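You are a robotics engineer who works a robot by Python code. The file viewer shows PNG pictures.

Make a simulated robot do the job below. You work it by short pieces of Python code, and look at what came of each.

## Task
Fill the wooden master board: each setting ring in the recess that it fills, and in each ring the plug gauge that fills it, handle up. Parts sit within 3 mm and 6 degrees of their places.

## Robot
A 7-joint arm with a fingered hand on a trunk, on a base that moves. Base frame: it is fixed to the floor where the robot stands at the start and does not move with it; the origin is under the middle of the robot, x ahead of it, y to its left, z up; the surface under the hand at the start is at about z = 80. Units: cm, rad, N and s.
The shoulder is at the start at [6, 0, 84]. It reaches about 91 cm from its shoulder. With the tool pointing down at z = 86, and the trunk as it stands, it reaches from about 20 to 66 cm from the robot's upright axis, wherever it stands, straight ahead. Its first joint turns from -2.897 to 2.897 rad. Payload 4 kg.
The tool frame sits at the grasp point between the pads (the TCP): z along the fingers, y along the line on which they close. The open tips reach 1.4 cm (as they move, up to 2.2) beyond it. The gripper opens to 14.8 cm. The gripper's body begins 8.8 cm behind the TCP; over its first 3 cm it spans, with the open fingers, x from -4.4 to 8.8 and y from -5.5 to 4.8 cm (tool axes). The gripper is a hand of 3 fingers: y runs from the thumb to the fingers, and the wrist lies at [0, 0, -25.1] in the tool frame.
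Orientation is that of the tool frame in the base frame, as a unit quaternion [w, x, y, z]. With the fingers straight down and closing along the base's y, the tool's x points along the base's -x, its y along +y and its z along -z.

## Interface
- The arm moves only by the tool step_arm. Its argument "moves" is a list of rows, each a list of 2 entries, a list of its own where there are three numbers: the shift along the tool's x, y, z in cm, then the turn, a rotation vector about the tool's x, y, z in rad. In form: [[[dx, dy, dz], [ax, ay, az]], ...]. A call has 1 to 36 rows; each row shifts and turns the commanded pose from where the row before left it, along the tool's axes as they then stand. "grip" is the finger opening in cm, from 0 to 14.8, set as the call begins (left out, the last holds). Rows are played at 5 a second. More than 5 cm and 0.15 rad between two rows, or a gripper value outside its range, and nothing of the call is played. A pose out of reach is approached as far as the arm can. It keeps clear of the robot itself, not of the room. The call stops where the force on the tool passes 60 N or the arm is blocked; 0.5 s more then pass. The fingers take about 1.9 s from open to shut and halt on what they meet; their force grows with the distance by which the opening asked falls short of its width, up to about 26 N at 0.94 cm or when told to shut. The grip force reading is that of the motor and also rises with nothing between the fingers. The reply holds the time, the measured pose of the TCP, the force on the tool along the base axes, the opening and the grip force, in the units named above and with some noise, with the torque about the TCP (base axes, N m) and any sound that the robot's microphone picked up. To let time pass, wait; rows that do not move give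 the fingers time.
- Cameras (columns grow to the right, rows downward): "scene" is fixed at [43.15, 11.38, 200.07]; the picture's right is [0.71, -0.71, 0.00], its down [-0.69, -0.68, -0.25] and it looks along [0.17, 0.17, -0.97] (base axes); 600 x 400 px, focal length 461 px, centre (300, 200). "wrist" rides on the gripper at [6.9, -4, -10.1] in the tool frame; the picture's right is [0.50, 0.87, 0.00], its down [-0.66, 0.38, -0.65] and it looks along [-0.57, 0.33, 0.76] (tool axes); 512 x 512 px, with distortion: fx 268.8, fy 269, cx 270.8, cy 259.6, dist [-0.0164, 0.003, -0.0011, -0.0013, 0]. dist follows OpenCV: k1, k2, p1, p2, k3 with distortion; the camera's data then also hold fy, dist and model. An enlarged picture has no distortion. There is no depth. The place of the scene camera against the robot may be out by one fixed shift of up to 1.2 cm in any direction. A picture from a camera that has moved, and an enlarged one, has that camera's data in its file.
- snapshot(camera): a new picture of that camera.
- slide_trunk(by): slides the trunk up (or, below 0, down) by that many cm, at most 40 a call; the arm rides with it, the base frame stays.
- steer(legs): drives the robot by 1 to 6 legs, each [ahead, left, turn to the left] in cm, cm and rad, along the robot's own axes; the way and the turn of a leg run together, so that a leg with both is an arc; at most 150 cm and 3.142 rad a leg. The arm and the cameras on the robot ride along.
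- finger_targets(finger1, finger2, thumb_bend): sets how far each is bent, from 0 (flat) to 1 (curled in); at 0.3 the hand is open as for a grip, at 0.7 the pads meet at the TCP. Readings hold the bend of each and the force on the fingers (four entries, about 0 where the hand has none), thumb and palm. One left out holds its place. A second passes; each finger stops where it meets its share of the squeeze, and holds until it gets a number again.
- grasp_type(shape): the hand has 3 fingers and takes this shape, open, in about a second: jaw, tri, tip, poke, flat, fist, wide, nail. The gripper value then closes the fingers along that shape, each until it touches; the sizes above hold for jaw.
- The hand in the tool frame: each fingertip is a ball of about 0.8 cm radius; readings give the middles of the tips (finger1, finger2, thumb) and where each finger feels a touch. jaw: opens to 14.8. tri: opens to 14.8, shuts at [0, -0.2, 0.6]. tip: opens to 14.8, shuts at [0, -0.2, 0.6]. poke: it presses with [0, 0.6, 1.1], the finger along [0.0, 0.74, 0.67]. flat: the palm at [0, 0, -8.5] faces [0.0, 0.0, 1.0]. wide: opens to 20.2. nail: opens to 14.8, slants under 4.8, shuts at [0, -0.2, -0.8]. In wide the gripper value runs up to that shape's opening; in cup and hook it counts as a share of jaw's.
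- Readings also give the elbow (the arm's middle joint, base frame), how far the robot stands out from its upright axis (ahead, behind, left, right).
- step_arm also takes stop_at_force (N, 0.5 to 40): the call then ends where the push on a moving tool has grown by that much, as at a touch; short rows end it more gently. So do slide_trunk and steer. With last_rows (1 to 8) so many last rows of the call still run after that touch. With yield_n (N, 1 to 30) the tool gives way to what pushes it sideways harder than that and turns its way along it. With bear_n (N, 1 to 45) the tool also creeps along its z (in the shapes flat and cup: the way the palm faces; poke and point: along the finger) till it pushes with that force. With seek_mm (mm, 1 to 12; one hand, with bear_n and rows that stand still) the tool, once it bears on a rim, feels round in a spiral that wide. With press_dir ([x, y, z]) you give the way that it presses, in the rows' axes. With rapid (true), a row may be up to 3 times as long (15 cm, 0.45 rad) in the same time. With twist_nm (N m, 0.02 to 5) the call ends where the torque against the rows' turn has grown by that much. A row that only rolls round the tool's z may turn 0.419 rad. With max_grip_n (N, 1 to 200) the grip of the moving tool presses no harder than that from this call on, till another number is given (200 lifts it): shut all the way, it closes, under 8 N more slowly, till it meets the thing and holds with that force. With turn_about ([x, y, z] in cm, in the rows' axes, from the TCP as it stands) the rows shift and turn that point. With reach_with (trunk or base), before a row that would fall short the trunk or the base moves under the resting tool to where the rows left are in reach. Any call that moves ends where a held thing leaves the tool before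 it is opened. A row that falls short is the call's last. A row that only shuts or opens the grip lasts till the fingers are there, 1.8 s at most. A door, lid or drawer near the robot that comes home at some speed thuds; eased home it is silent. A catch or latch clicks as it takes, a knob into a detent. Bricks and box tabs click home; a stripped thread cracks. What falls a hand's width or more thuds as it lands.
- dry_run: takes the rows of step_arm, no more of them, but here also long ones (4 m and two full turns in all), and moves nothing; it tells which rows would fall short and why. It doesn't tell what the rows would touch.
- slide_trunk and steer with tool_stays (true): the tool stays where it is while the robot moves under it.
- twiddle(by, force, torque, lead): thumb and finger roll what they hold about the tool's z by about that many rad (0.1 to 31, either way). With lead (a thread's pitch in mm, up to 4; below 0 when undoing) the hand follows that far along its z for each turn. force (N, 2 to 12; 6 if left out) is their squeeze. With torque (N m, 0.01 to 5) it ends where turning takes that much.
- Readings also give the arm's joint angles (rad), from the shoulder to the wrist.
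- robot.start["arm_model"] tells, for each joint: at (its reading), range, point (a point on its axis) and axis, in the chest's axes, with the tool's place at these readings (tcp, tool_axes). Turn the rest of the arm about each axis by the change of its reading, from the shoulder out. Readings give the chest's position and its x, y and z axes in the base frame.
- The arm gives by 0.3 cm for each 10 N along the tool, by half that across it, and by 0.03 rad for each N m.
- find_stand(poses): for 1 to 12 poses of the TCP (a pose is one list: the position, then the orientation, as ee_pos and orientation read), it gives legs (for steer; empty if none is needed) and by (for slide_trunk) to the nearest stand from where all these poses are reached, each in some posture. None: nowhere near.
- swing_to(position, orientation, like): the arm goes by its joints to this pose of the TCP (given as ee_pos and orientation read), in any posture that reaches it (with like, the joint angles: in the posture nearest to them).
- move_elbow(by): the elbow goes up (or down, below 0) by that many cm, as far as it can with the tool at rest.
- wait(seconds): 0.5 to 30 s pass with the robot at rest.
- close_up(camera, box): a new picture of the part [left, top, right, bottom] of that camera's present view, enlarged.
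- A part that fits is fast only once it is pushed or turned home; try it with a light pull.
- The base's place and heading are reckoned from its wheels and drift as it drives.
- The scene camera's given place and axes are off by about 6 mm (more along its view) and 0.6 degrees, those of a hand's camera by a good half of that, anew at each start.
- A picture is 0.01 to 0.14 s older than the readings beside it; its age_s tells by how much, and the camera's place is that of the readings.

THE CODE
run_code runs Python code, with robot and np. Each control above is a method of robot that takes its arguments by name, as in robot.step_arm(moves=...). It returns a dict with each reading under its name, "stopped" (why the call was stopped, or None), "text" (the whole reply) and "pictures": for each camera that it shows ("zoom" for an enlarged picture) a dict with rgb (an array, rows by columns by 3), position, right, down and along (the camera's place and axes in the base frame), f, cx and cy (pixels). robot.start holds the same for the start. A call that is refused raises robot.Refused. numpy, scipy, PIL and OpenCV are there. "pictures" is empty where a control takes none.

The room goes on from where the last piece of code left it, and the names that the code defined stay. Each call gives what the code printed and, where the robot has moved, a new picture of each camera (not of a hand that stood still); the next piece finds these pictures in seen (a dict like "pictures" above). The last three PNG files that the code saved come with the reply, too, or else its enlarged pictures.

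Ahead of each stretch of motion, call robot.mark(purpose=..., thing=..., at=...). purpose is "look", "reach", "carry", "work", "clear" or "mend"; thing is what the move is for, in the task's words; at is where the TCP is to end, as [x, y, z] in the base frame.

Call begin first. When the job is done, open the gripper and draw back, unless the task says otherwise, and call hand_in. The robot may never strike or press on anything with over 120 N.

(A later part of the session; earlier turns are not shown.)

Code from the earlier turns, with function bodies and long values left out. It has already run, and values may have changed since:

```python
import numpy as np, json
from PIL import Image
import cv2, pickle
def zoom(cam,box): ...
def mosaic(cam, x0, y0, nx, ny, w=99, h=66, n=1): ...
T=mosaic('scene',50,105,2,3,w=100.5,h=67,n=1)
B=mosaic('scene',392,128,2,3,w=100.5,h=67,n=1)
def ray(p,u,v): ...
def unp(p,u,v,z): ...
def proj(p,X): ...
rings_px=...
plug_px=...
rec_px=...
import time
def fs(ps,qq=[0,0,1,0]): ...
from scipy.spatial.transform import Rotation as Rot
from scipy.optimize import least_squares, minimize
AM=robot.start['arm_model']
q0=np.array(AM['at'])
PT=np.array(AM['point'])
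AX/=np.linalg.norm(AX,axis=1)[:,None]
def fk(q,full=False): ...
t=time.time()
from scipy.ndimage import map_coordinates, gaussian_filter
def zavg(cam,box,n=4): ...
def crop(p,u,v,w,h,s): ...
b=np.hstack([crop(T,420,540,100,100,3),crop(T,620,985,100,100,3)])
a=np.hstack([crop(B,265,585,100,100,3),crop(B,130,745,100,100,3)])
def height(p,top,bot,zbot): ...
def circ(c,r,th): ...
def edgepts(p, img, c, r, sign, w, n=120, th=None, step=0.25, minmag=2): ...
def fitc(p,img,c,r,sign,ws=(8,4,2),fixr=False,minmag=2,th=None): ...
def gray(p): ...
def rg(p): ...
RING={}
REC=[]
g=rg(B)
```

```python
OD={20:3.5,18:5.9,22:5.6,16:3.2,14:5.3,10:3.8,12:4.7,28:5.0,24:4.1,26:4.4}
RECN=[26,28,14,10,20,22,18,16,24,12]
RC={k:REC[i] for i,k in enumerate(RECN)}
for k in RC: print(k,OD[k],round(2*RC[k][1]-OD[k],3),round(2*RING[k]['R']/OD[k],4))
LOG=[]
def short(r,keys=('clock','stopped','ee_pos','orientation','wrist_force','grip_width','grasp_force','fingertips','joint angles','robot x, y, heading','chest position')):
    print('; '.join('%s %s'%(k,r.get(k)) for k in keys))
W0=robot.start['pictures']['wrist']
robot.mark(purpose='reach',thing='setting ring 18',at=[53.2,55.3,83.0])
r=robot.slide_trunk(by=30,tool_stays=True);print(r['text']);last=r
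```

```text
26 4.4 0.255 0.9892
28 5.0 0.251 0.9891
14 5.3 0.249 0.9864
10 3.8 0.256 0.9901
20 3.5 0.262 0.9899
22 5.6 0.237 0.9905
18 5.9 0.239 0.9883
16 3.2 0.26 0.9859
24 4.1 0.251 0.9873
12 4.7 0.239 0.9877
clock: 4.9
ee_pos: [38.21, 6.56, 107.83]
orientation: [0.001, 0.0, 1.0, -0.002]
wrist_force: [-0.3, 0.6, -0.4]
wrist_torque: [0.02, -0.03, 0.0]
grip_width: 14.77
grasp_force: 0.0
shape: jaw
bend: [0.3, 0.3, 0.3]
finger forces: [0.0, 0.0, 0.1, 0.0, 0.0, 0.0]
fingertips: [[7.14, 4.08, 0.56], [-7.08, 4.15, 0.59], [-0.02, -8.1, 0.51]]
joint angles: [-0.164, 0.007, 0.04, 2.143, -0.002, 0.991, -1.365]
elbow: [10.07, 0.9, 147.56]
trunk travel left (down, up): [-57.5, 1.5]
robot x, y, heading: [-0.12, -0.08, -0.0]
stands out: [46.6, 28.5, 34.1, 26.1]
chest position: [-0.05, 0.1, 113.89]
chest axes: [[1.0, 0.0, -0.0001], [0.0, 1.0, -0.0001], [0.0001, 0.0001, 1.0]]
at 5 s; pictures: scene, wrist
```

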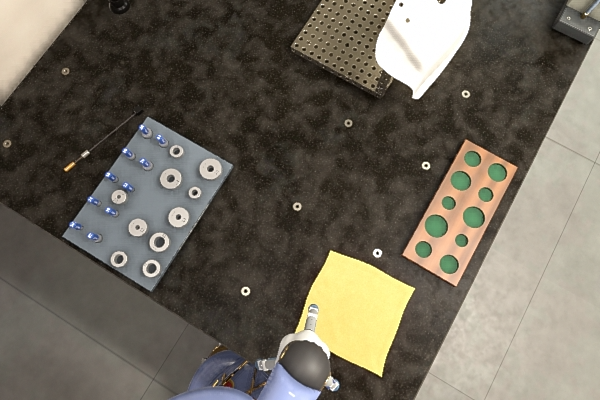

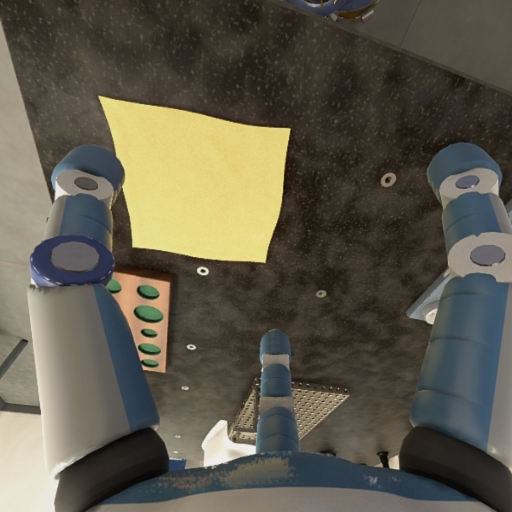

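```python
def zoom_at(cam,p0,c,r,margin=1.0,maxz=6,n=1):
    th=np.linspace(0,2*np.pi,24);P=proj(p0,circ(c,r+margin,th))
    lo,hi=P.min(0),P.max(0);m=(lo+hi)/2;H,W=p0['rgb'].shape[:2]
    s=max((hi[0]-lo[0])/W,(hi[1]-lo[1])/H,1/maxz);s=min(s,1);w,h=s*W,s*H
    x0=np.clip(m[0]-w/2,0,W-w);y0=np.clip(m[1]-h/2,0,H-h)
    box=[float(x0),float(y0),float(x0+w),float(y0+h)]
    return zavg(cam,box,n) if n>1 else zoom(cam,box)
def coarse(p,img,c,r,sign,rng=1.5,step=0.08,d=0.12):
    th=np.linspace(0,2*np.pi,48,endpoint=False)
    g=np.arange(-rng,rng+1e-6,step);D=np.stack(np.meshgrid(g,g,[0.]),-1).reshape(-1,1,3)
    def val(rr):
        P=proj(p,circ(c,rr,th)[None]+D);return map_coordinates(img,[P[...,1]-.5,P[...,0]-.5],order=1,mode='nearest')
    v=(val(r+d)-val(r-d));v=v*sign if sign else np.abs(v)
    s=np.clip(v,-25,25).mean(1);k=s.argmax();return np.array(c)+D[k,0],s[k]
def camonly(p): return {k:v for k,v in p.items() if k!='rgb'}
OBS=[]  # dict(cam,stand,name,p,E)
def inl(p,E,c,r,tol=1.2):
    X=unp(p,E[:,0],E[:,1],c[2]);sc=np.linalg.norm(c-p['position'])/p['f']
    return E[np.abs(np.linalg.norm(X[:,:2]-c[:2],axis=1)-r)<tol*sc]
def overlay(p,items):
    im=p['rgb'].copy()
    for c,r,col in items:
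        P=proj(p,circ(c,r,np.linspace(0,2*np.pi,90)))
        for u,v in P:
            if 0<=u<im.shape[1] and 0<=v<im.shape[0]: cv2.circle(im,(int(u),int(v)),1,col,-1)
    return im
def sheet(ims,name,ncol=4,size=300):
    ims=[cv2.resize(i,(size,int(size*i.shape[0]/i.shape[1])),interpolation=cv2.INTER_AREA) for i in ims]
    h=max(i.shape[0] for i in ims);ims=[np.pad(i,((0,h-i.shape[0]),(0,0),(0,0))) for i in ims]
    while len(ims)%ncol: ims.append(np.zeros_like(ims[0]))
    Image.fromarray(np.vstack([np.hstack(ims[i:i+ncol]) for i in range(0,len(ims),ncol)])).save(name)
S=robot.snapshot(camera='scene')['pictures']['scene'];Wp=robot.snapshot(camera='wrist')['pictures']['wrist']
FE={}
ins_px=[(245,291),(297,206),(348,123),(377,253),(426,165),(466,93),(65,71),(7,143)]
ims=[]
for i,(u,v) in enumerate(ins_px):
    c=unp(S,u+.5,v+.5,79.5);z=zoom_at('scene',S,c,1,n=3);g=gray(z)
    c,s=coarse(z,g,c,1.1,-1,rng=.5);c,R,e,n,E=fitc(z,g,c,1.1,-1,ws=(4,2));print(i,c.round(2),round(R,3),n)
    FE['ins%d'%i]=[c,R];OBS.append(dict(cam='scene',stand=None,name='ins%d'%i,p=camonly(z),E=inl(z,E,c,R)))
for k in OD:
    c,R=RING[k]['c'],RING[k]['R'];z=zoom_at('scene',S,c,R,n=3);c,R,e,n,E=fitc(z,gray(z),c,R,-1,ws=(3,2))
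    FE['ring%d'%k]=[c,R];OBS.append(dict(cam='scene',stand=None,name='ring%d'%k,p=camonly(z),E=inl(z,E,c,R)))
    c,R2,e,n,E=fitc(z,gray(z),c,k/20*.985,1,ws=(3,2))
    FE['bore%d'%k]=[c,R2];OBS.append(dict(cam='scene',stand=None,name='bore%d'%k,p=camonly(z),E=inl(z,E,c,R2)))
    c,R=RC[k];z=zoom_at('scene',S,c,R,n=3);c,R,e,n,E=fitc(z,rg(z),c,R,1,ws=(3,2))
    FE['rec%d'%k]=[c,R];OBS.append(dict(cam='scene',stand=None,name='rec%d'%k,p=camonly(z),E=inl(z,E,c,R)))
    u,v=plug_px[k];c=unp(T,u,v,87.3);z=zoom_at('scene',S,c,1,n=3)
    a=z['rgb'].astype(float);c,R,e,n,E=fitc(z,gaussian_filter(a,(.6,.6,0)),c,.74,0,ws=(3,2));print('plug',k,c.round(2),round(R,3),n)
    FE['top%d'%k]=[c,R];OBS.append(dict(cam='scene',stand=None,name='top%d'%k,p=camonly(z),E=inl(z,E,c,R)))
    im=overlay(z,[(c,R,(255,0,0))]);u,v=proj(z,c).astype(int);ims.append(im[max(v-50,0):v+50,max(u-50,0):u+50])
for nm in ['ins0','ins1','ins3','ins4','rec24','rec18','rec20','rec14','rec26']:
    c,R=FE[nm];z=zoom_at('wrist',Wp,c,R,margin=2);g=gray(z) if nm[0]=='i' else rg(z);sg=-1 if nm[0]=='i' else 1
    c1,s=coarse(z,g,c,R,sg,rng=3,step=.1);c1,R1,e,n,E=fitc(z,g,c1,R,sg,ws=(5,3,2));print(nm,(c1-c).round(2),round(R1/R,3),n)
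    OBS.append(dict(cam='wrist',stand=0,name=nm,p=camonly(z),E=inl(z,E,c1,R1)));ims.append(overlay(z,[(c1,R1,(255,0,0))]))
sheet(ims,'a.png',5,240)
```

```text
0 [37.78 25.78 79.5 ] 1.106 120
1 [62.99 32.19 79.5 ] 1.107 120
2 [90.27 39.11 79.5 ] 1.107 120
3 [68.98  8.43 79.5 ] 1.106 120
4 [96.19 15.3  79.5 ] 1.111 120
5 [120.58  21.46  79.5 ] 1.107 120
6 [ 43.92 108.43  79.5 ] 1.112 120
7 [ 18.56 102.13  79.5 ] 1.109 120
plug 20 [40.67 72.99 87.3 ] 0.796 107
plug 18 [27.52 63.83 87.3 ] 0.778 116
plug 22 [20.26 61.91 87.3 ] 0.782 116
plug 16 [33.39 71.05 87.3 ] 0.795 108
plug 14 [26.13 69.12 87.3 ] 0.793 113
plug 10 [18.87 67.2  87.3 ] 0.795 115
plug 12 [34.79 65.76 87.3 ] 0.784 110
plug 28 [47.96 74.92 87.3 ] 0.793 110
plug 24 [49.33 69.63 87.3 ] 0.794 109
plug 26 [42.06 67.69 87.3 ] 0.788 114
ins0 [-0.18  0.75  0.  ] 1.007 120
ins1 [0.31 0.99 0.  ] 1.012 120
ins3 [0.63 0.55 0.  ] 1.016 120
ins4 [1.33 0.83 0.  ] 1.021 120
rec24 [0.2  0.39 0.  ] 1.016 120
rec18 [0.3  0.43 0.  ] 1.016 120
rec20 [0.38 0.47 0.  ] 1.016 120
rec14 [0.49 0.52 0.  ] 1.016 120
rec26 [0.6  0.57 0.  ] 1.018 108
at 5 s; pictures: a.png
```

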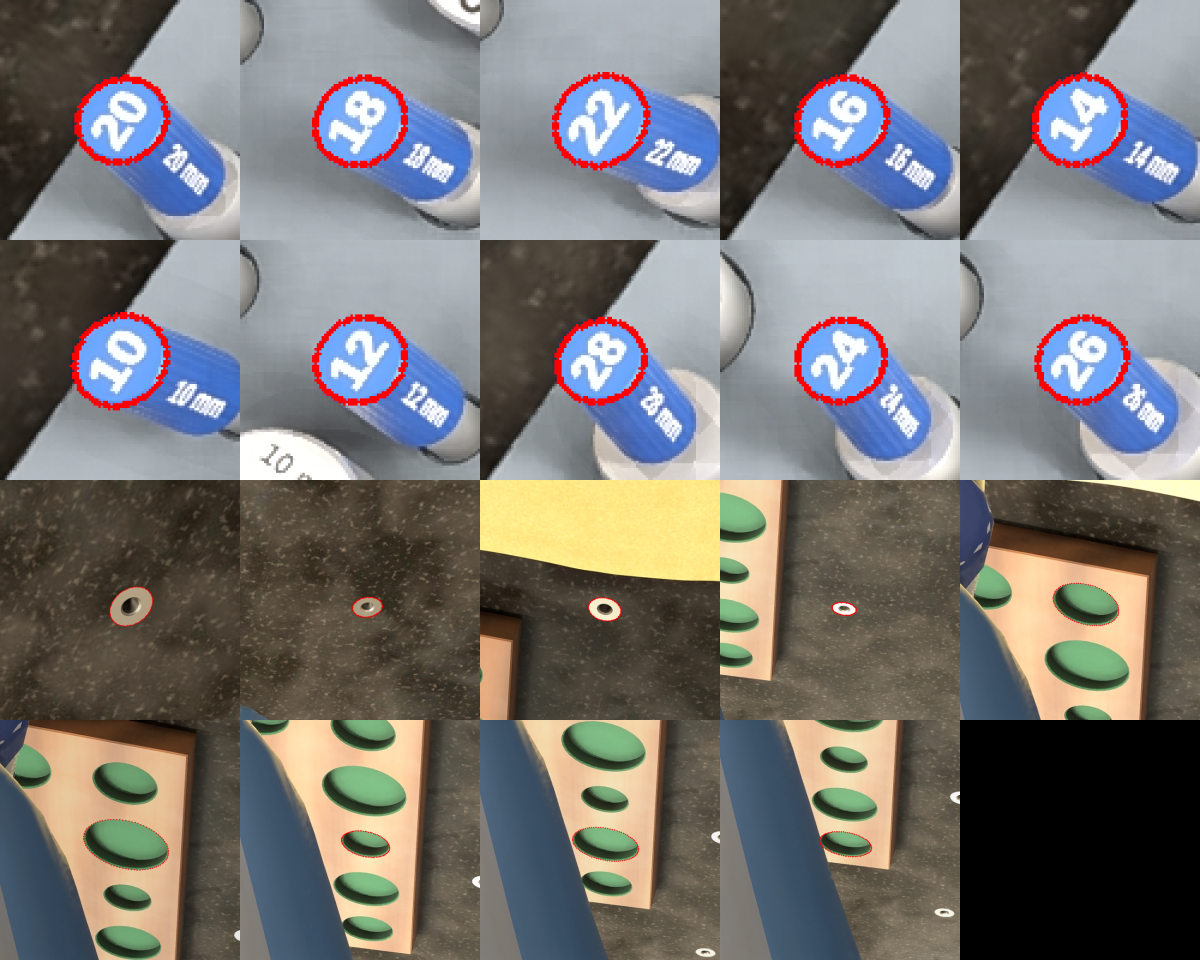

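```python
r=robot.steer(legs=[[26.0,26.6,0.0]]);print(r['text']);last=r
```

```text
clock: 7.3
ee_pos: [63.87, 31.93, 107.99]
orientation: [0.001, 0.003, 1.0, -0.001]
wrist_force: [0.1, -0.1, 0.4]
wrist_torque: [-0.01, -0.03, -0.03]
grip_width: 14.77
grasp_force: 0.1
shape: jaw
bend: [0.3, 0.3, 0.3]
finger forces: [0.0, 0.0, 0.0, 0.0, 0.0, 0.0]
fingertips: [[7.14, 4.08, 0.56], [-7.08, 4.15, 0.59], [-0.02, -8.1, 0.51]]
joint angles: [-0.164, 0.005, 0.04, 2.14, -0.002, 0.995, -1.365]
elbow: [35.39, 26.19, 147.56]
trunk travel left (down, up): [-57.4, 1.6]
robot x, y, heading: [25.74, 25.23, -0.008]
stands out: [46.5, 32.8, 34.0, 30.3]
chest position: [25.6, 25.55, 113.81]
chest axes: [[1.0, -0.0048, 0.0004], [0.0048, 1.0, 0.0001], [-0.0004, -0.0001, 1.0]]
at 7 s; pictures: scene, wrist
```

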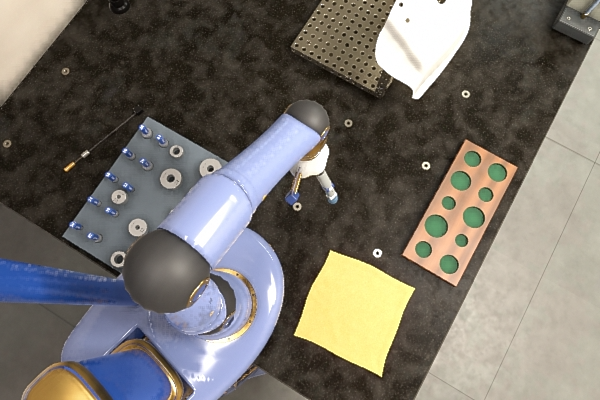

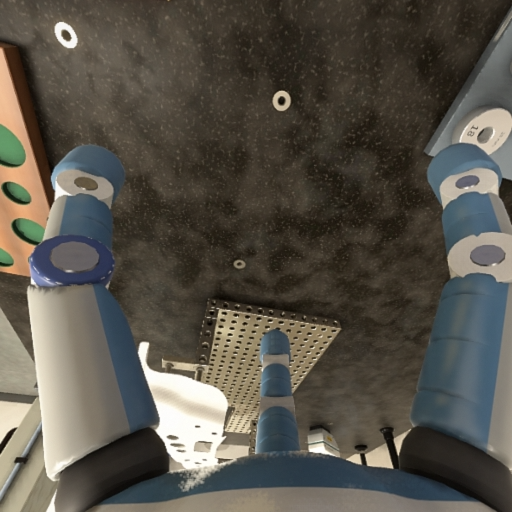

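```python
z=zoom('scene',[0,200,300,400]);Image.fromarray(z['rgb']).save('b.png')
S=robot.snapshot(camera='scene')['pictures']['scene'];Wp=robot.snapshot(camera='wrist')['pictures']['wrist']
for zz in (80,90,98,110,130,150,170):
    print(zz,[unp(S,u,v,zz)[:2].round(1).tolist() for u,v in [(130,295),(0,281),(282,290),(245,230),(255,365),(62,355),(222,303),(160,375)]])
ims=[]
for nm in ['ins1','ins2','ins3','rec20','rec14','rec18','ring18','bore18']:
    c,R=FE[nm];z=zoom_at('wrist',Wp,c,R,margin=2);g=gray(z) if nm[:3]!='rec' else rg(z);sg=-1 if nm[:3] in('ins','rin') else 1
    c1,s=coarse(z,g,c,R,sg,rng=3,step=.1);c1,R1,e,n,E=fitc(z,g,c1,R,sg,ws=(5,3,2));print(nm,(c1-c).round(2),round(R1/R,3),n)
    OBS.append(dict(cam='wrist',stand=1,name=nm,p=camonly(z),E=inl(z,E,c1,R1)));ims.append(overlay(z,[(c1,R1,(255,0,0))]))
sheet(ims,'a.png',4,300)
```

```text
80 [[16.3, 45.9], [-5.1, 72.3], [44.6, 19.3], [48.6, 37.4], [27.2, 11.1], [-5.0, 46.6], [31.5, 27.8], [9.1, 25.9]]
90 [[18.5, 43.0], [-1.1, 67.3], [44.5, 18.7], [48.2, 35.2], [28.5, 11.1], [-1.0, 43.7], [32.5, 26.5], [11.9, 24.7]]
98 [[20.3, 40.7], [2.1, 63.2], [44.4, 18.1], [47.8, 33.5], [29.6, 11.1], [2.2, 41.3], [33.3, 25.4], [14.2, 23.7]]
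110 [[23.0, 37.3], [7.0, 57.1], [44.2, 17.4], [47.3, 30.9], [31.2, 11.2], [7.0, 37.8], [34.4, 23.7], [17.6, 22.3]]
130 [[27.5, 31.5], [15.0, 46.9], [44.0, 16.0], [46.3, 26.6], [33.8, 11.2], [15.0, 31.9], [36.4, 21.0], [23.3, 19.9]]
150 [[31.9, 25.8], [23.0, 36.8], [43.8, 14.7], [45.4, 22.2], [36.5, 11.3], [23.1, 26.1], [38.3, 18.2], [29.0, 17.4]]
170 [[36.4, 20.0], [31.1, 26.6], [43.5, 13.4], [44.5, 17.9], [39.1, 11.3], [31.1, 20.2], [40.2, 15.5], [34.6, 15.0]]
ins1 [-0.54  0.45  0.  ] 1.009 120
ins2 [-0.08  0.8   0.  ] 1.014 120
ins3 [-0.16 -0.01  0.  ] 1.014 120
rec20 [0.05 0.51 0.  ] 1.017 120
rec14 [0.11 0.58 0.  ] 1.014 81
rec18 [0.   0.44 0.  ] 1.013 58
ring18 [-0.67  0.31  0.  ] 0.992 73
bore18 [-0.67  0.38  0.  ] 1.095 74
at 7 s; pictures: b.png, a.png
```

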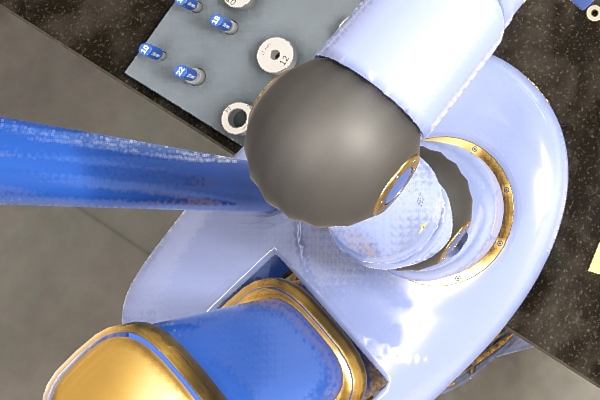

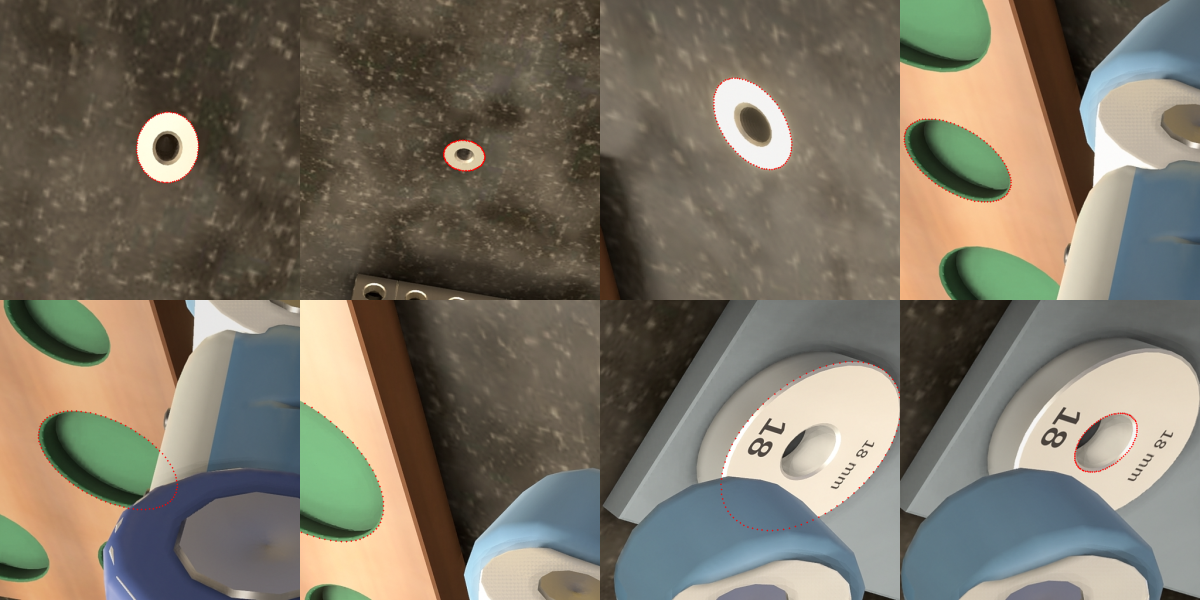

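```python
ps=[robot.snapshot(camera='wrist') for _ in range(4)]
for s in ps: print(s['pictures']['wrist']['position'],s['pictures']['wrist']['along'],s.get('ee_pos'))
OBS=[o for o in OBS if not(o['stand']==1 and o['name'] in('ring18','bore18'))]
def campose(p): return np.array(p['position'],float),np.stack([p['right'],p['down'],p['along']],1).astype(float)
def withpose(p,t,R):
    q=dict(p);q['position']=t;q['right'],q['down'],q['along']=R[:,0],R[:,1],R[:,2];return q
def corr(p,c6):
    t,R=campose(p);return withpose(p,t+R@c6[3:],R@Rot.from_rotvec(c6[:3]).as_matrix())
PIV=np.array([60.,30.,0])
def Rz(a): return Rot.from_rotvec([0,0,a]).as_matrix()
def toworld(p,s):
    t,R=campose(p);M=Rz(s[2]);return withpose(p,M@(t-PIV)+PIV+[s[0],s[1],0],M@R)
def w2r(X,s): return (np.asarray(X,float)-PIV-[s[0],s[1],0])@Rz(s[2])+PIV
def r2w(X,s): return (np.asarray(X,float)-PIV)@Rz(s[2]).T+PIV+[s[0],s[1],0]
import re
def kind(nm): m=re.match(r'([a-z]+)(\d+)',nm);return m.group(1),int(m.group(2))
PAR={'sc':np.zeros(6),'wc':np.zeros(6),'z':np.array([80.,83.,82.4,86.]),'r':np.array([1.1,0.125,0.,0.79,0.,0.08])}
ZI={'ins':0,'ring':1,'bore':1,'cham':1,'rec':2,'top':3}
def fkey(nm):
    a,k=kind(nm);return ('ring' if a in('bore','cham') else a)+str(k)
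for nm in FE: PAR[fkey(nm)]=FE[nm][0][:2].copy()
def feat(nm,P=None):
    P=P or PAR;a,k=kind(nm);r=P['r']
    R={'ins':lambda:r[0],'rec':lambda:OD[k]/2+r[1],'ring':lambda:OD[k]/2+r[2],'top':lambda:r[3],'bore':lambda:k/20+r[4],'cham':lambda:k/20+r[5]}[a]()
    return np.array([*P[fkey(nm)],P['z'][ZI[a]]]),R
def bundle(verbose=True):
    obs=[o for o in OBS if len(o['E'])>20]
    for o in obs:
        if o['stand'] is not None and 'st%d'%o['stand'] not in PAR: PAR['st%d'%o['stand']]=np.zeros(3)
        if 'xy' not in o:
            E=o['E'][np.linspace(0,len(o['E'])-1,16).astype(int)];p=o['p'];o['xy']=np.stack([(E[:,0]-p['cx'])/p['f'],(E[:,1]-p['cy'])/p['f'],np.ones(16)],1)
    keys=list(PAR);off=np.cumsum([0]+[len(PAR[k]) for k in keys])
    un=lambda x:{k:x[off[i]:off[i+1]] for i,k in enumerate(keys)}
    t0=np.array([campose(o['p'])[0] for o in obs]);R0=np.array([campose(o['p'])[1] for o in obs]);XY=np.array([o['xy'] for o in obs])
    isw=np.array([o['cam']=='wrist' for o in obs])
    def f(x):
        P=un(x);c6=np.where(isw[:,None],P['wc'],P['sc'])
        t=t0+np.einsum('nij,nj->ni',R0,c6[:,3:]);R=R0@Rot.from_rotvec(c6[:,:3]).as_matrix()
        s=np.array([P['st%d'%o['stand']] if o['stand'] is not None else np.zeros(3) for o in obs])
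        M=Rot.from_rotvec(np.c_[np.zeros((len(obs),2)),s[:,2]]).as_matrix()
        t=np.einsum('nij,nj->ni',M,t-PIV)+PIV+np.c_[s[:,:2],np.zeros(len(obs))];R=M@R
        F=[feat(o['name'],P) for o in obs];C=np.array([a for a,b in F]);Rr=np.array([b for a,b in F])
        d=np.einsum('nij,nkj->nki',R,XY);X=t[:,None]+d*((C[:,2]-t[:,2])[:,None]/d[...,2])[...,None]
        e=np.linalg.norm(X[...,:2]-C[:,None,:2],axis=2)-Rr[:,None]
        dist=np.linalg.norm(C-t,axis=1);sig=np.where(isw,0.02+0.001*dist,0.02)
        pri=[P['sc'][:3]/0.007,P['sc'][3:]/1.0,P['wc'][:3]/0.004,P['wc'][3:]/0.25,P['st0']/[1e-3,1e-3,1e-5],[P['r'][2]/0.02,(P['z'][0]-80)/0.5]]
        pri+=[P[k]/[2,2,.03] for k in keys if k[:2]=='st']
        f.e=e;return np.concatenate([(e/sig[:,None]/2).ravel()]+pri)
    o=least_squares(f,np.concatenate([PAR[k] for k in keys]),loss='soft_l1',x_scale='jac');f(o.x)
    PAR.update({k:v.copy() for k,v in un(o.x).items()})
    sd=un(np.sqrt(np.diag(np.linalg.pinv(o.jac.T@o.jac))))
    if verbose:
        for k in keys:
            if k in('sc','wc','z','r') or k[:2]=='st': print(k,PAR[k].round(4),'sd',sd[k].round(4))
        rms=np.sqrt((f.e**2).mean(1));print('rms',rms[isw].mean().round(3),rms[~isw].mean().round(3),[(obs[i]['name'],obs[i]['stand'],rms[i].round(3)) for i in np.argsort(-rms)[:5]])
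bundle()
for k in OD: print(k,feat('ring%d'%k)[0].round(2),feat('top%d'%k)[0].round(2),feat('rec%d'%k)[0].round(2))
```

```text
[ 57.05  28.05 118.2 ] [ 0.5685  0.3228 -0.7567] None
[ 57.05  28.05 118.2 ] [ 0.5685  0.3228 -0.7567] None
[ 57.05  28.05 118.2 ] [ 0.5685  0.3228 -0.7567] None
[ 57.05  28.05 118.2 ] [ 0.5685  0.3228 -0.7567] None
sc [-4.100e-03  5.000e-04 -2.600e-03 -6.255e-01 -6.419e-01 -5.558e-01] sd [0.003  0.0032 0.0044 0.4291 0.4778 0.5368]
wc [ 0.0021  0.0018  0.0032 -0.0379 -0.0628  0.0459] sd [0.001  0.0031 0.0035 0.2498 0.2467 0.2388]
z [ 80.1511  82.8459  82.3927 200.8019] sd [0.3092 0.898  0.3041 6.3022]
r [ 1.10570000e+00  1.40400000e-01  7.10000000e-03  2.00000000e-04
  3.90000000e-03 -2.93838344e+04] sd [0.0076 0.0147 0.0129 0.0492 0.0066 0.    ]
st0 [ 0. -0. -0.] sd [0.001 0.001 0.   ]
st1 [ 0.3439  0.0165 -0.0058] sd [0.1958 0.1951 0.0016]
rms 0.013 0.009 [('bore10', None, np.float64(0.077)), ('ring18', None, np.float64(0.023)), ('ins2', 1, np.float64(0.021)), ('ins1', 0, np.float64(0.018)), ('ring20', None, np.float64(0.018))]
20 [49.77 66.18 82.85] [ 43.05  12.15 200.8 ] [91.27  4.6  82.39]
18 [52.94 55.93 82.85] [ 43.06  12.15 200.8 ] [84.28  2.87 82.39]
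22 [43.58 61.38 82.85] [ 43.06  12.15 200.8 ] [93.04 -2.57 82.39]
16 [45.54 53.97 82.85] [ 43.05  12.15 200.8 ] [86.04 -4.29 82.39]
14 [38.14 51.99 82.85] [ 43.06  12.15 200.8 ] [98.27  6.33 82.39]
10 [30.59 67.22 82.85] [ 43.06  12.15 200.8 ] [100.04  -0.84  82.39]
12 [28.79 57.44 82.85] [ 43.05  12.15 200.8 ] [79.05 -6.02 82.39]
28 [30.28 50.55 82.85] [ 43.05  12.15 200.8 ] [107.04   0.89  82.39]
24 [20.07 54.53 82.85] [ 43.05  12.15 200.8 ] [77.28  1.14 82.39]
26 [24.44 46.85 82.85] [ 43.05  12.15 200.8 ] [105.27   8.07  82.39]
at 7 s; pictures: none, as the robot has not moved
```

```python
src=open(__file__).read() if False else None
def bundle(verbose=True):
    obs=[o for o in OBS if len(o['E'])>20]
    for o in obs:
        if o['stand'] is not None and 'st%d'%o['stand'] not in PAR: PAR['st%d'%o['stand']]=np.zeros(3)
        if 'xy' not in o:
            E=o['E'][np.linspace(0,len(o['E'])-1,16).astype(int)];p=o['p'];o['xy']=np.stack([(E[:,0]-p['cx'])/p['f'],(E[:,1]-p['cy'])/p['f'],np.ones(16)],1)
    keys=list(PAR);off=np.cumsum([0]+[len(PAR[k]) for k in keys])
    un=lambda x:{k:x[off[i]:off[i+1]] for i,k in enumerate(keys)}
    t0=np.array([campose(o['p'])[0] for o in obs]);R0=np.array([campose(o['p'])[1] for o in obs]);XY=np.array([o['xy'] for o in obs])
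    isw=np.array([o['cam']=='wrist' for o in obs]);x0=np.concatenate([PAR[k] for k in keys])
    def f(x):
        P=un(x);c6=np.where(isw[:,None],P['wc'],P['sc'])
        t=t0+np.einsum('nij,nj->ni',R0,c6[:,3:]);R=R0@Rot.from_rotvec(c6[:,:3]).as_matrix()
        s=np.array([P['st%d'%o['stand']] if o['stand'] is not None else np.zeros(3) for o in obs])
        M=Rot.from_rotvec(np.c_[np.zeros((len(obs),2)),s[:,2]]).as_matrix()
        t=np.einsum('nij,nj->ni',M,t-PIV)+PIV+np.c_[s[:,:2],np.zeros(len(obs))];R=M@R
        F=[feat(o['name'],P) for o in obs];C=np.array([a for a,b in F]);Rr=np.array([b for a,b in F])
        d=np.einsum('nij,nkj->nki',R,XY);X=t[:,None]+d*((C[:,2]-t[:,2])[:,None]/d[...,2])[...,None]
        e=np.linalg.norm(X[...,:2]-C[:,None,:2],axis=2)-Rr[:,None]
        dist=np.linalg.norm(C-t,axis=1);sig=np.where(isw,0.02+0.001*dist,0.02)
        pri=[P['sc'][:3]/0.007,P['sc'][3:]/1.0,P['wc'][:3]/0.004,P['wc'][3:]/0.25,P['st0']/[1e-3,1e-3,1e-5],[P['r'][2]/0.02,(P['z'][0]-80)/0.5,(P['z'][3]-P['z'][1]-3.15)/.3,(P['r'][3]-.79)/.03,(P['r'][5]-.08)/.03]]
        pri+=[P[k]/[3,3,.04] for k in keys if k[:2]=='st']
        f.e=e;return np.concatenate([(e/sig[:,None]/2).ravel()]+pri+[(x-x0)*0.02])
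    o=least_squares(f,x0,loss='soft_l1',x_scale='jac',max_nfev=25);f(o.x)
    PAR.update({k:v.copy() for k,v in un(o.x).items()})
    sd=un(np.sqrt(np.diag(np.linalg.pinv(o.jac.T@o.jac))))
    if verbose:
        np.set_printoptions(suppress=True,linewidth=200)
        for k in keys:
            if k in('sc','wc','z','r') or k[:2]=='st': print(k,PAR[k].round(4),'sd',sd[k].round(4))
        rms=np.sqrt((f.e**2).mean(1));print('rms',rms[isw].mean().round(3),rms[~isw].mean().round(3),[(obs[i]['name'],obs[i]['stand'],float(rms[i].round(3))) for i in np.argsort(-rms)[:5]])
OBS=[o for o in OBS if o['name']!='bore10']
PAR['z'][3]=86;PAR['r'][3]=.79;PAR['r'][5]=.08
for k in OD: PAR['top%d'%k]=FE['top%d'%k][0][:2]+[-.5,1]
bundle()
for k in OD: print(k,feat('ring%d'%k)[0].round(2),feat('top%d'%k)[0].round(2),feat('rec%d'%k)[0].round(2))

R00=np.diag([-1.,1,-1])
def Rof(r): w,x,y,z=r['orientation'];return Rot.from_quat([x,y,z,w]).as_matrix()
def yawof(R): M=R@R00.T;return np.arctan2(M[1,0]-M[0,1],M[0,0]+M[1,1])
CMD={}
def sync(r): CMD['p']=np.array(r['ee_pos'],float);CMD['R']=Rof(r)
def shoulder(): return np.array(last['chest position'][:2])+6*np.array(last['chest axes'][0][:2])
def torows(poses,p=None,R=None):
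    p=CMD['p'] if p is None else p;R=CMD['R'] if R is None else R;rows=[]
    for P,Q in poses:
        rows.append([[float(v) for v in R.T@(P-p)],[float(v) for v in Rot.from_matrix(R.T@Q).as_rotvec()]]);p,R=P,Q
    return rows
def arcpath(p0,p1,zc,up=0.,down=0.,rb=7.,rmin=33.):
    # vertical 'up', rounded corner, swing about the shoulder at zc, rounded corner, vertical 'down'. returns dense points and horizontal share
    sh=shoulder();a,b=p0[:2]-sh,p1[:2]-sh
    s=np.linspace(0,1,600);b0,b1=np.arctan2(a[1],a[0]),np.arctan2(b[1],b[0]);r0,r1=np.linalg.norm(a),np.linalg.norm(b)
    line=a+(b-a)*s[:,None]
    rho=r0+(r1-r0)*s;be=b0+(b1-b0)*s;arc=np.c_[rho*np.cos(be),rho*np.sin(be)]
    for w in np.linspace(0,1,11):
        H=line*(1-w)+arc*w
        if np.linalg.norm(H,axis=1).min()>=min(rmin,r0,r1)-0.02: break
    H=H+sh;L=np.r_[0,np.cumsum(np.linalg.norm(np.diff(H,axis=0),axis=1))];D=L[-1]
    rb=min(rb,D/2);za,zb=p0[2]+up,p1[2]+down
    if za>=zc: # start high: glide down
        t=np.linspace(0,np.pi/2,200);d=D*np.sin(t);z=zb+(za-zb)*np.cos(t)
    else:
        t=np.linspace(0,np.pi/2,80)
        d=np.r_[rb*(1-np.cos(t)),np.linspace(rb,D-rb,200),D-rb+rb*np.sin(t)];z=np.r_[za+(zc-za)*np.sin(t),np.full(200,zc),zb+(zc-zb)*np.cos(t)]
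    d=np.r_[np.zeros(30),d,np.full(30,D)];z=np.r_[np.linspace(p0[2],za,30),z,np.linspace(zb,p1[2],30)]
    return np.c_[np.interp(d,L,H[:,0]),np.interp(d,L,H[:,1]),z],d/max(D,1e-6)
def timed(P,h,yaw1,R0=None,vmax=4.7,v0=1.0,v1=0.6,acc=1.3):
    R0=CMD['R'] if R0 is None else R0
    y0=yawof(R0);dy=(yaw1-y0+np.pi)%(2*np.pi)-np.pi;hs=h*h*(3-2*h)*.5+h*.5;Y=y0+dy*hs
    ds=np.maximum(np.linalg.norm(np.diff(P,axis=0),axis=1),np.abs(np.diff(Y))*vmax/0.14)+1e-9;L=np.r_[0,np.cumsum(ds)]
    m=(L[1:]+L[:-1])/2;v=np.minimum(vmax,np.minimum(np.sqrt(v0**2+2*acc*m),np.sqrt(v1**2+2*acc*.7*(L[-1]-m))))
    Tm=np.r_[0,np.cumsum(ds/v)];n=int(np.ceil(Tm[-1]));tt=np.linspace(0,Tm[-1],n+1)[1:]
    tilt=Rot.from_matrix((Rz(y0)@R00).T@R0).as_rotvec();out=[]
    for i,t in enumerate(tt):
        out.append((np.array([np.interp(t,Tm,P[:,j]) for j in range(3)]),Rz(np.interp(t,Tm,Y))@R00@Rot.from_rotvec(tilt*(1-(i+1)/n)).as_matrix()))
    return out
def play(poses,**kw):
    global last
    r=robot.step_arm(moves=torows(poses),**kw);last=r
    if r['stopped']: sync(r)
    else: CMD['p'],CMD['R']=poses[-1][0].copy(),poses[-1][1].copy()
    e=np.array(r['ee_pos'])-poses[-1][0];er=Rot.from_matrix(Rof(r)@poses[-1][1].T).as_rotvec()
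    print('t',r['clock'],'rows',len(poses),'stopped',r['stopped'],'pos',r['ee_pos'],'err',e.round(2),er.round(3),'F',r['wrist_force'],'w',r['grip_width'],'gf',r['grasp_force'],'chest z',r['chest position'][2])
    for l in r['text'].split('\n'):
        if not re.match(r'(clock|ee_pos|orientation|wrist_|grip_w|grasp_f|shape|bend|finger|joint a|elbow|trunk tr|robot x|stands|chest)',l): print('   >',l)
    return r
sync(last);ST=PAR['st1']
for k in [18,16,12,20,24]:
    for nm in('ring','top'):
        c=w2r(feat(nm+str(k))[0],ST);tg=c+[0,0,1]
        ps=timed(*arcpath(CMD['p'],tg,93,down=3),0.0)
        print(nm,k,len(ps),np.linalg.norm(c[:2]-shoulder()).round(1),robot.dry_run(moves=torows(ps))['text'])
    c=w2r(feat('rec%d'%k)[0],ST);ps=timed(*arcpath(CMD['p'],c+[0,0,1.5],93,down=3),0.0)
    print('rec',k,len(ps),np.linalg.norm(c[:2]-shoulder()).round(1),robot.dry_run(moves=torows(ps))['text'])
```

```text
sc [-0.0047  0.0009 -0.0027 -0.6753 -0.6988 -0.548 ] sd [0.003  0.0031 0.0044 0.4289 0.4791 0.5379]
wc [ 0.0021  0.0017  0.0032 -0.0404 -0.0645  0.0455] sd [0.001  0.0031 0.0035 0.2505 0.2474 0.2388]
z [80.1535 83.2898 82.393  86.4592] sd [0.3098 0.884  0.3047 0.9317]
r [ 1.1054  0.1407 -0.0019  0.7979 -0.0033  0.08  ] sd [0.0076 0.0147 0.0125 0.006  0.0065 0.03  ]
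st0 [ 0. -0. -0.] sd [0.001 0.001 0.   ]
st1 [ 0.3407  0.0127 -0.0057] sd [0.1961 0.1953 0.0016]
rms 0.013 0.011 [('ring18', None, 0.022), ('ins2', 1, 0.019), ('ring20', None, 0.018), ('ins1', 0, 0.018), ('ring22', None, 0.018)]
20 [49.74 65.96 83.29] [40.15 74.05 86.46] [91.28  4.6  82.39]
18 [52.9  55.75 83.29] [26.86 64.77 86.46] [84.28  2.86 82.39]
22 [43.58 61.18 83.29] [19.53 62.83 86.46] [93.04 -2.57 82.39]
16 [45.53 53.8  83.29] [32.8  72.08 86.46] [86.05 -4.3  82.39]
14 [38.16 51.83 83.29] [25.45 70.12 86.46] [98.27  6.33 82.39]
10 [30.64 66.99 83.29] [18.11 68.17 86.46] [100.04  -0.85  82.39]
12 [28.85 57.25 83.29] [34.21 66.74 86.46] [79.06 -6.03 82.39]
28 [30.33 50.39 83.29] [47.52 76.   86.46] [107.04   0.88  82.39]
24 [20.16 54.36 83.29] [48.92 70.66 86.46] [77.29  1.14 82.39]
26 [24.51 46.71 83.29] [41.56 68.7  86.46] [105.27   8.06  82.39]
ring 18 12 36.7 every row is in reach
fingertips at the last pose, as now bent (base frame): [[45.4, 59.8, 83.7], [59.6, 59.8, 83.7], [52.5, 47.5, 83.7]]
top 18 17 39.4 every row is in reach
fingertips at the last pose, as now bent (base frame): [[19.2, 68.7, 86.9], [33.4, 68.7, 86.9], [26.4, 56.4, 86.9]]
rec 18 14 57.1 every row is in reach
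fingertips at the last pose, as now bent (base frame): [[77.1, 7.2, 83.2], [91.3, 7.2, 83.2], [84.2, -5.1, 83.2]]
ring 16 13 31.2 every row is in reach
fingertips at the last pose, as now bent (base frame): [[38.0, 57.8, 83.7], [52.2, 57.8, 83.7], [45.1, 45.5, 83.7]]
top 16 17 46.4 every row is in reach
fingertips at the last pose, as now bent (base frame): [[25.1, 76.0, 86.9], [39.3, 76.0, 86.9], [32.2, 63.7, 86.9]]
rec 16 15 61.9 every row is in reach
fingertips at the last pose, as now bent (base frame): [[78.9, 0.0, 83.2], [93.1, 0.0, 83.2], [86.0, -12.3, 83.2]]
ring 12 16 31.7 every row is in reach
fingertips at the last pose, as now bent (base frame): [[21.3, 61.2, 83.7], [35.5, 61.2, 83.7], [28.4, 48.9, 83.7]]
top 12 16 41.1 every row is in reach
fingertips at the last pose, as now bent (base frame): [[26.6, 70.7, 86.9], [40.8, 70.7, 86.9], [33.7, 58.4, 86.9]]
rec 12 15 56.8 every row is in reach
fingertips at the last pose, as now bent (base frame): [[71.9, -1.8, 83.2], [86.1, -1.8, 83.2], [79.0, -14.1, 83.2]]
ring 20 14 44.0 every row is in reach
fingertips at the last pose, as now bent (base frame): [[42.1, 70.0, 83.7], [56.3, 70.0, 83.7], [49.2, 57.7, 83.7]]
top 20 16 49.0 every row is in reach
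fingertips at the last pose, as now bent (base frame): [[32.5, 78.0, 86.9], [46.7, 78.1, 86.9], [39.6, 65.8, 86.9]]
rec 20 14 63.0 every row is in reach
fingertips at the last pose, as now bent (base frame): [[84.1, 9.0, 83.2], [98.3, 9.0, 83.2], [91.2, -3.3, 83.2]]
ring 24 18 31.0 every row is in reach
fingertips at the last pose, as now bent (base frame): [[12.6, 58.2, 83.7], [26.8, 58.3, 83.7], [19.7, 45.9, 83.7]]
top 24 15 48.1 every row is in reach
fingertips at the last pose, as now bent (base frame): [[41.3, 74.7, 86.9], [55.5, 74.7, 86.8], [48.4, 62.4, 86.8]]
rec 24 13 51.6 every row is in reach
fingertips at the last pose, as now bent (base frame): [[70.1, 5.4, 83.2], [84.3, 5.4, 83.2], [77.2, -6.9, 83.2]]
at 7 s; pictures: scene, wrist
```

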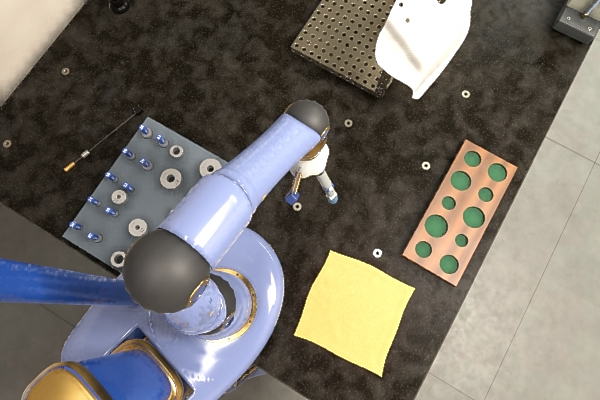

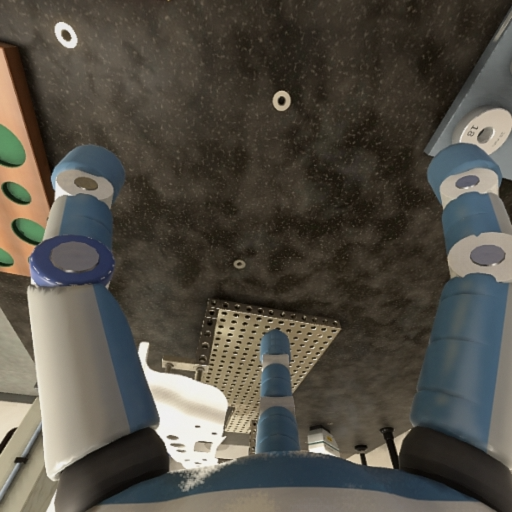

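```python
c=w2r(feat('ring18')[0],ST)
robot.mark(purpose='reach',thing='setting ring 18',at=[float(c[0]),float(c[1]),83.7])
r=play(timed(*arcpath(CMD['p'],np.r_[c[:2],90.],93,down=1.5),0.7),grip=7.2)
short(r)
```

```text
t 10.1 rows 11 stopped None pos [52.09, 55.81, 89.97] err [-0.33  0.12 -0.03] [-0.001  0.002 -0.   ] F [-0.2, 0.2, -0.6] w 7.11 gf 0.0 chest z 113.81
   > joints allow a turn about the tool's z of: [5.236, -2.793]
clock 10.1; stopped None; ee_pos [52.09, 55.81, 89.97]; orientation [-0.001, -0.343, 0.94, 0.0]; wrist_force [-0.2, 0.2, -0.6]; grip_width 7.11; grasp_force 0.0; fingertips [[3.77, 2.17, 0.62], [-3.79, 2.16, 0.69], [0.03, -4.46, 0.6]]; joint angles [-0.705, 0.494, 0.314, 2.19, -0.307, 0.499, -1.021]; robot x, y, heading [25.72, 25.21, -0.008]; chest position [25.62, 25.55, 113.81]
at 10 s; pictures: scene, wrist
```

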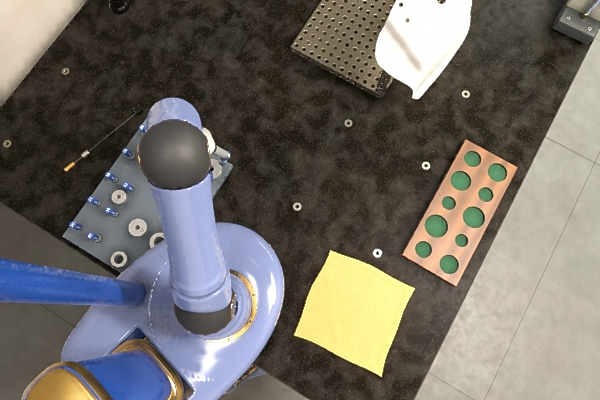

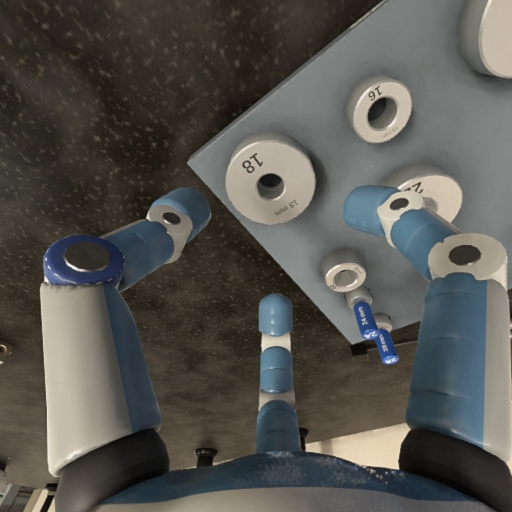

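```python
Wp=seen['wrist']
def wcam(p,st): return toworld(corr(p,PAR['wc']),st)
def toolcam(p,r):
    t,R=campose(corr(p,PAR['wc']));Rt=Rof(r);return withpose(p,Rt.T@(t-np.array(r['ee_pos'])),Rt.T@R)
tc=toolcam(Wp,last);print(tc['position'])
def onplane(p,u,v,n,d):
    D=ray(p,u,v);o=p['position'];return o+D*(d-o@n)/(D@n)
e1=np.array([np.cos(np.pi/6),.5,0]);n1=np.array([.5,-np.cos(np.pi/6),0])
for nm,(u,v),off in [('knuckle',(462,255),1.1),('distal',(400,204),.95),('tip',(362,207),0)]:
    X=onplane(tc,u,v,n1,off);print(nm,(X@e1).round(2),X[2].round(2))
ims=[]
for nm in ['ring18','ring16','ring20','top24']:
    c,R=feat(nm);z=zoom_at('wrist',wcam(Wp,ST),c,R,margin=1.0);ims.append(overlay(wcam(z,ST),[(c,R,(255,0,0))]))
sheet(ims,'a.png',2,512)
```

```text
[  6.84743522  -4.03757646 -10.21327504]
knuckle 5.85 -5.34
distal 5.46 -2.29
tip 4.44 -0.14
at 10 s; pictures: a.png
```

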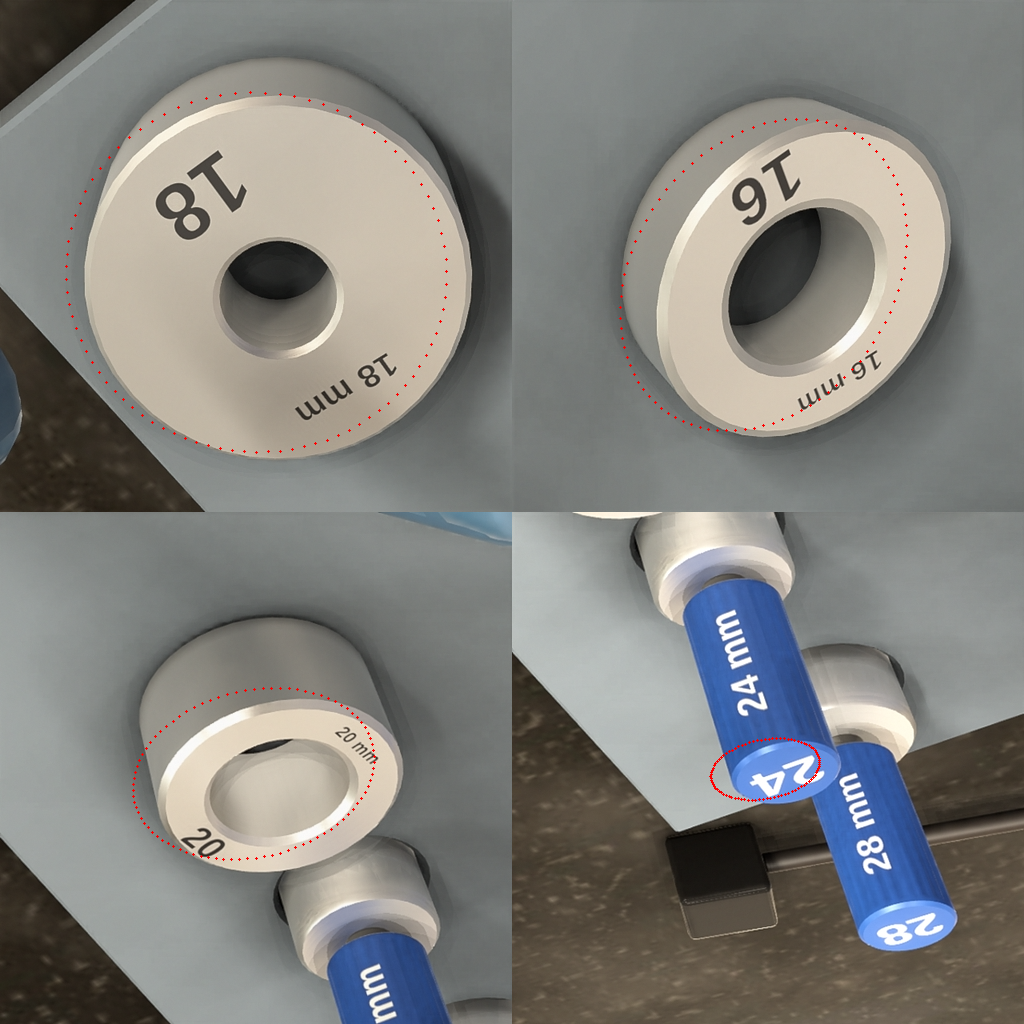

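```python
def grads(p,s):
    a=p['rgb'].astype(np.float32);a=np.log(a+25)*100
    a=cv2.GaussianBlur(a,(0,0),s);return cv2.Sobel(a,cv2.CV_32F,1,0,ksize=3)/8*s,cv2.Sobel(a,cv2.CV_32F,0,1,ksize=3)/8*s
def samp(G,P):
    return cv2.remap(G,(P[...,0]-.5).astype(np.float32).reshape(1,-1),(P[...,1]-.5).astype(np.float32).reshape(1,-1),cv2.INTER_LINEAR,borderMode=cv2.BORDER_CONSTANT,borderValue=0).reshape(len(P),-1)
def escore(p,G,X,Tn,cap=6):
    P=proj(p,X);t=proj(p,X+Tn*1e-2)-P;t/=np.linalg.norm(t,axis=1)[:,None]+1e-12
    gx,gy=samp(G[0],P),samp(G[1],P);gn=np.linalg.norm(gx*t[:,1:2]-gy*t[:,0:1],axis=1);gt=np.linalg.norm(gx*t[:,0:1]+gy*t[:,1:2],axis=1)
    return np.log1p(np.maximum(gn-gt,0)/cap*2)
def arc(c,r,dz,a0=0,half=np.pi,n=90):
    th=a0+np.linspace(-half,half,max(int(n*half/np.pi),6),endpoint=False)
    return circ([c[0],c[1],c[2]+dz],r,th),np.stack([-np.sin(th),np.cos(th),0*th],-1)
GEO=dict(ch=.08,h=1.6,dr=0.0)
def ringmodel(p,c,k,g=GEO,bottom=True):
    # c = centre of the top face
    R,r,ch,h=OD[k]/2,k/20+g['dr'],g['ch'],g['h'];v=p['position']-c;a=np.arctan2(v[1],v[0])
    L=[arc(c,R,-ch,n=140),arc(c,R-ch,0,a,2.0),arc(c,r+ch,0),arc(c,r,-ch)]
    if bottom: L.append(arc(c,R,-h+ch,a,1.1,n=140))
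    return np.vstack([l[0] for l in L]),np.vstack([l[1] for l in L])
def fitmodel(p,model,c,rng=.6,free=(0,1,2),sig=(4,2,1.2)):
    c=np.array(c,float);px=np.linalg.norm(c-p['position'])/p['f']
    G=grads(p,sig[0]);X,Tn=model(c)
    if rng:
        g=np.arange(-rng,rng+1e-6,max(px*sig[0]*.8,rng/16));best=max((escore(p,G,X+[dx,dy,0],Tn).sum(),dx,dy) for dx in g for dy in g);c+=[best[1],best[2],0]
    v=(c-p['position']);v/=-v[2];Bs=np.array([[1,0,0],[0,1,0],v*4])[list(free)]
    for s in sig:
        G=grads(p,s);n=len(free)
        o=minimize(lambda x:-escore(p,G,*model(c+x@Bs)).mean(),np.zeros(n),method='Nelder-Mead',options=dict(initial_simplex=np.vstack([np.zeros(n),np.eye(n)*px*s]),xatol=1e-3,fatol=1e-4));c=c+o.x@Bs
    return c,-o.fun
def draw(p,X,col=(255,0,0),im=None):
    im=p['rgb'].copy() if im is None else im
    for u,v in proj(p,X):
        if 0<=u<im.shape[1] and 0<=v<im.shape[0]: im[int(v),int(u)]=col
    return im
ims=[];Z={}
for k in [18,16,20]:
    c,R=feat('ring%d'%k);z0=zoom_at('wrist',wcam(Wp,ST),c-[0,0,.4],R,margin=1.0,n=3);z=wcam(z0,ST)
    c1,s=fitmodel(z,lambda c:ringmodel(z,c,k),c,rng=.8)
    G=grads(z,1.3)
    f=lambda x:-escore(z,G,*ringmodel(z,x[:3],k,dict(ch=x[3],h=x[4],dr=x[5]))).mean()
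    x0=np.r_[c1,.08,1.6,0];o=minimize(f,x0,method='Powell');print(k,c.round(2),c1.round(3),round(s,2),o.x.round(3),round(-o.fun,2))
    Z[k]=(z0,c1);ims.append(draw(z,ringmodel(z,o.x[:3],k,dict(ch=o.x[3],h=o.x[4],dr=o.x[5]))[0]))
Image.fromarray(cv2.resize(np.hstack(ims),None,fx=1.2,fy=1.2,interpolation=cv2.INTER_NEAREST)).save('a.png')
```

```text
18 [52.9  55.75 83.29] [52.575 55.817 83.688] 1.52 [52.575 55.819 83.691  0.1    1.958 -0.001] 1.75
16 [45.53 53.8  83.29] [45.205 53.876 83.722] 1.45 [45.199 53.879 83.725  0.1    1.993 -0.   ] 1.86
20 [49.74 65.96 83.29] [49.428 65.989 83.699] 1.45 [49.428 66.001 83.7    0.098  1.997  0.002] 1.83
at 10 s; pictures: a.png
```

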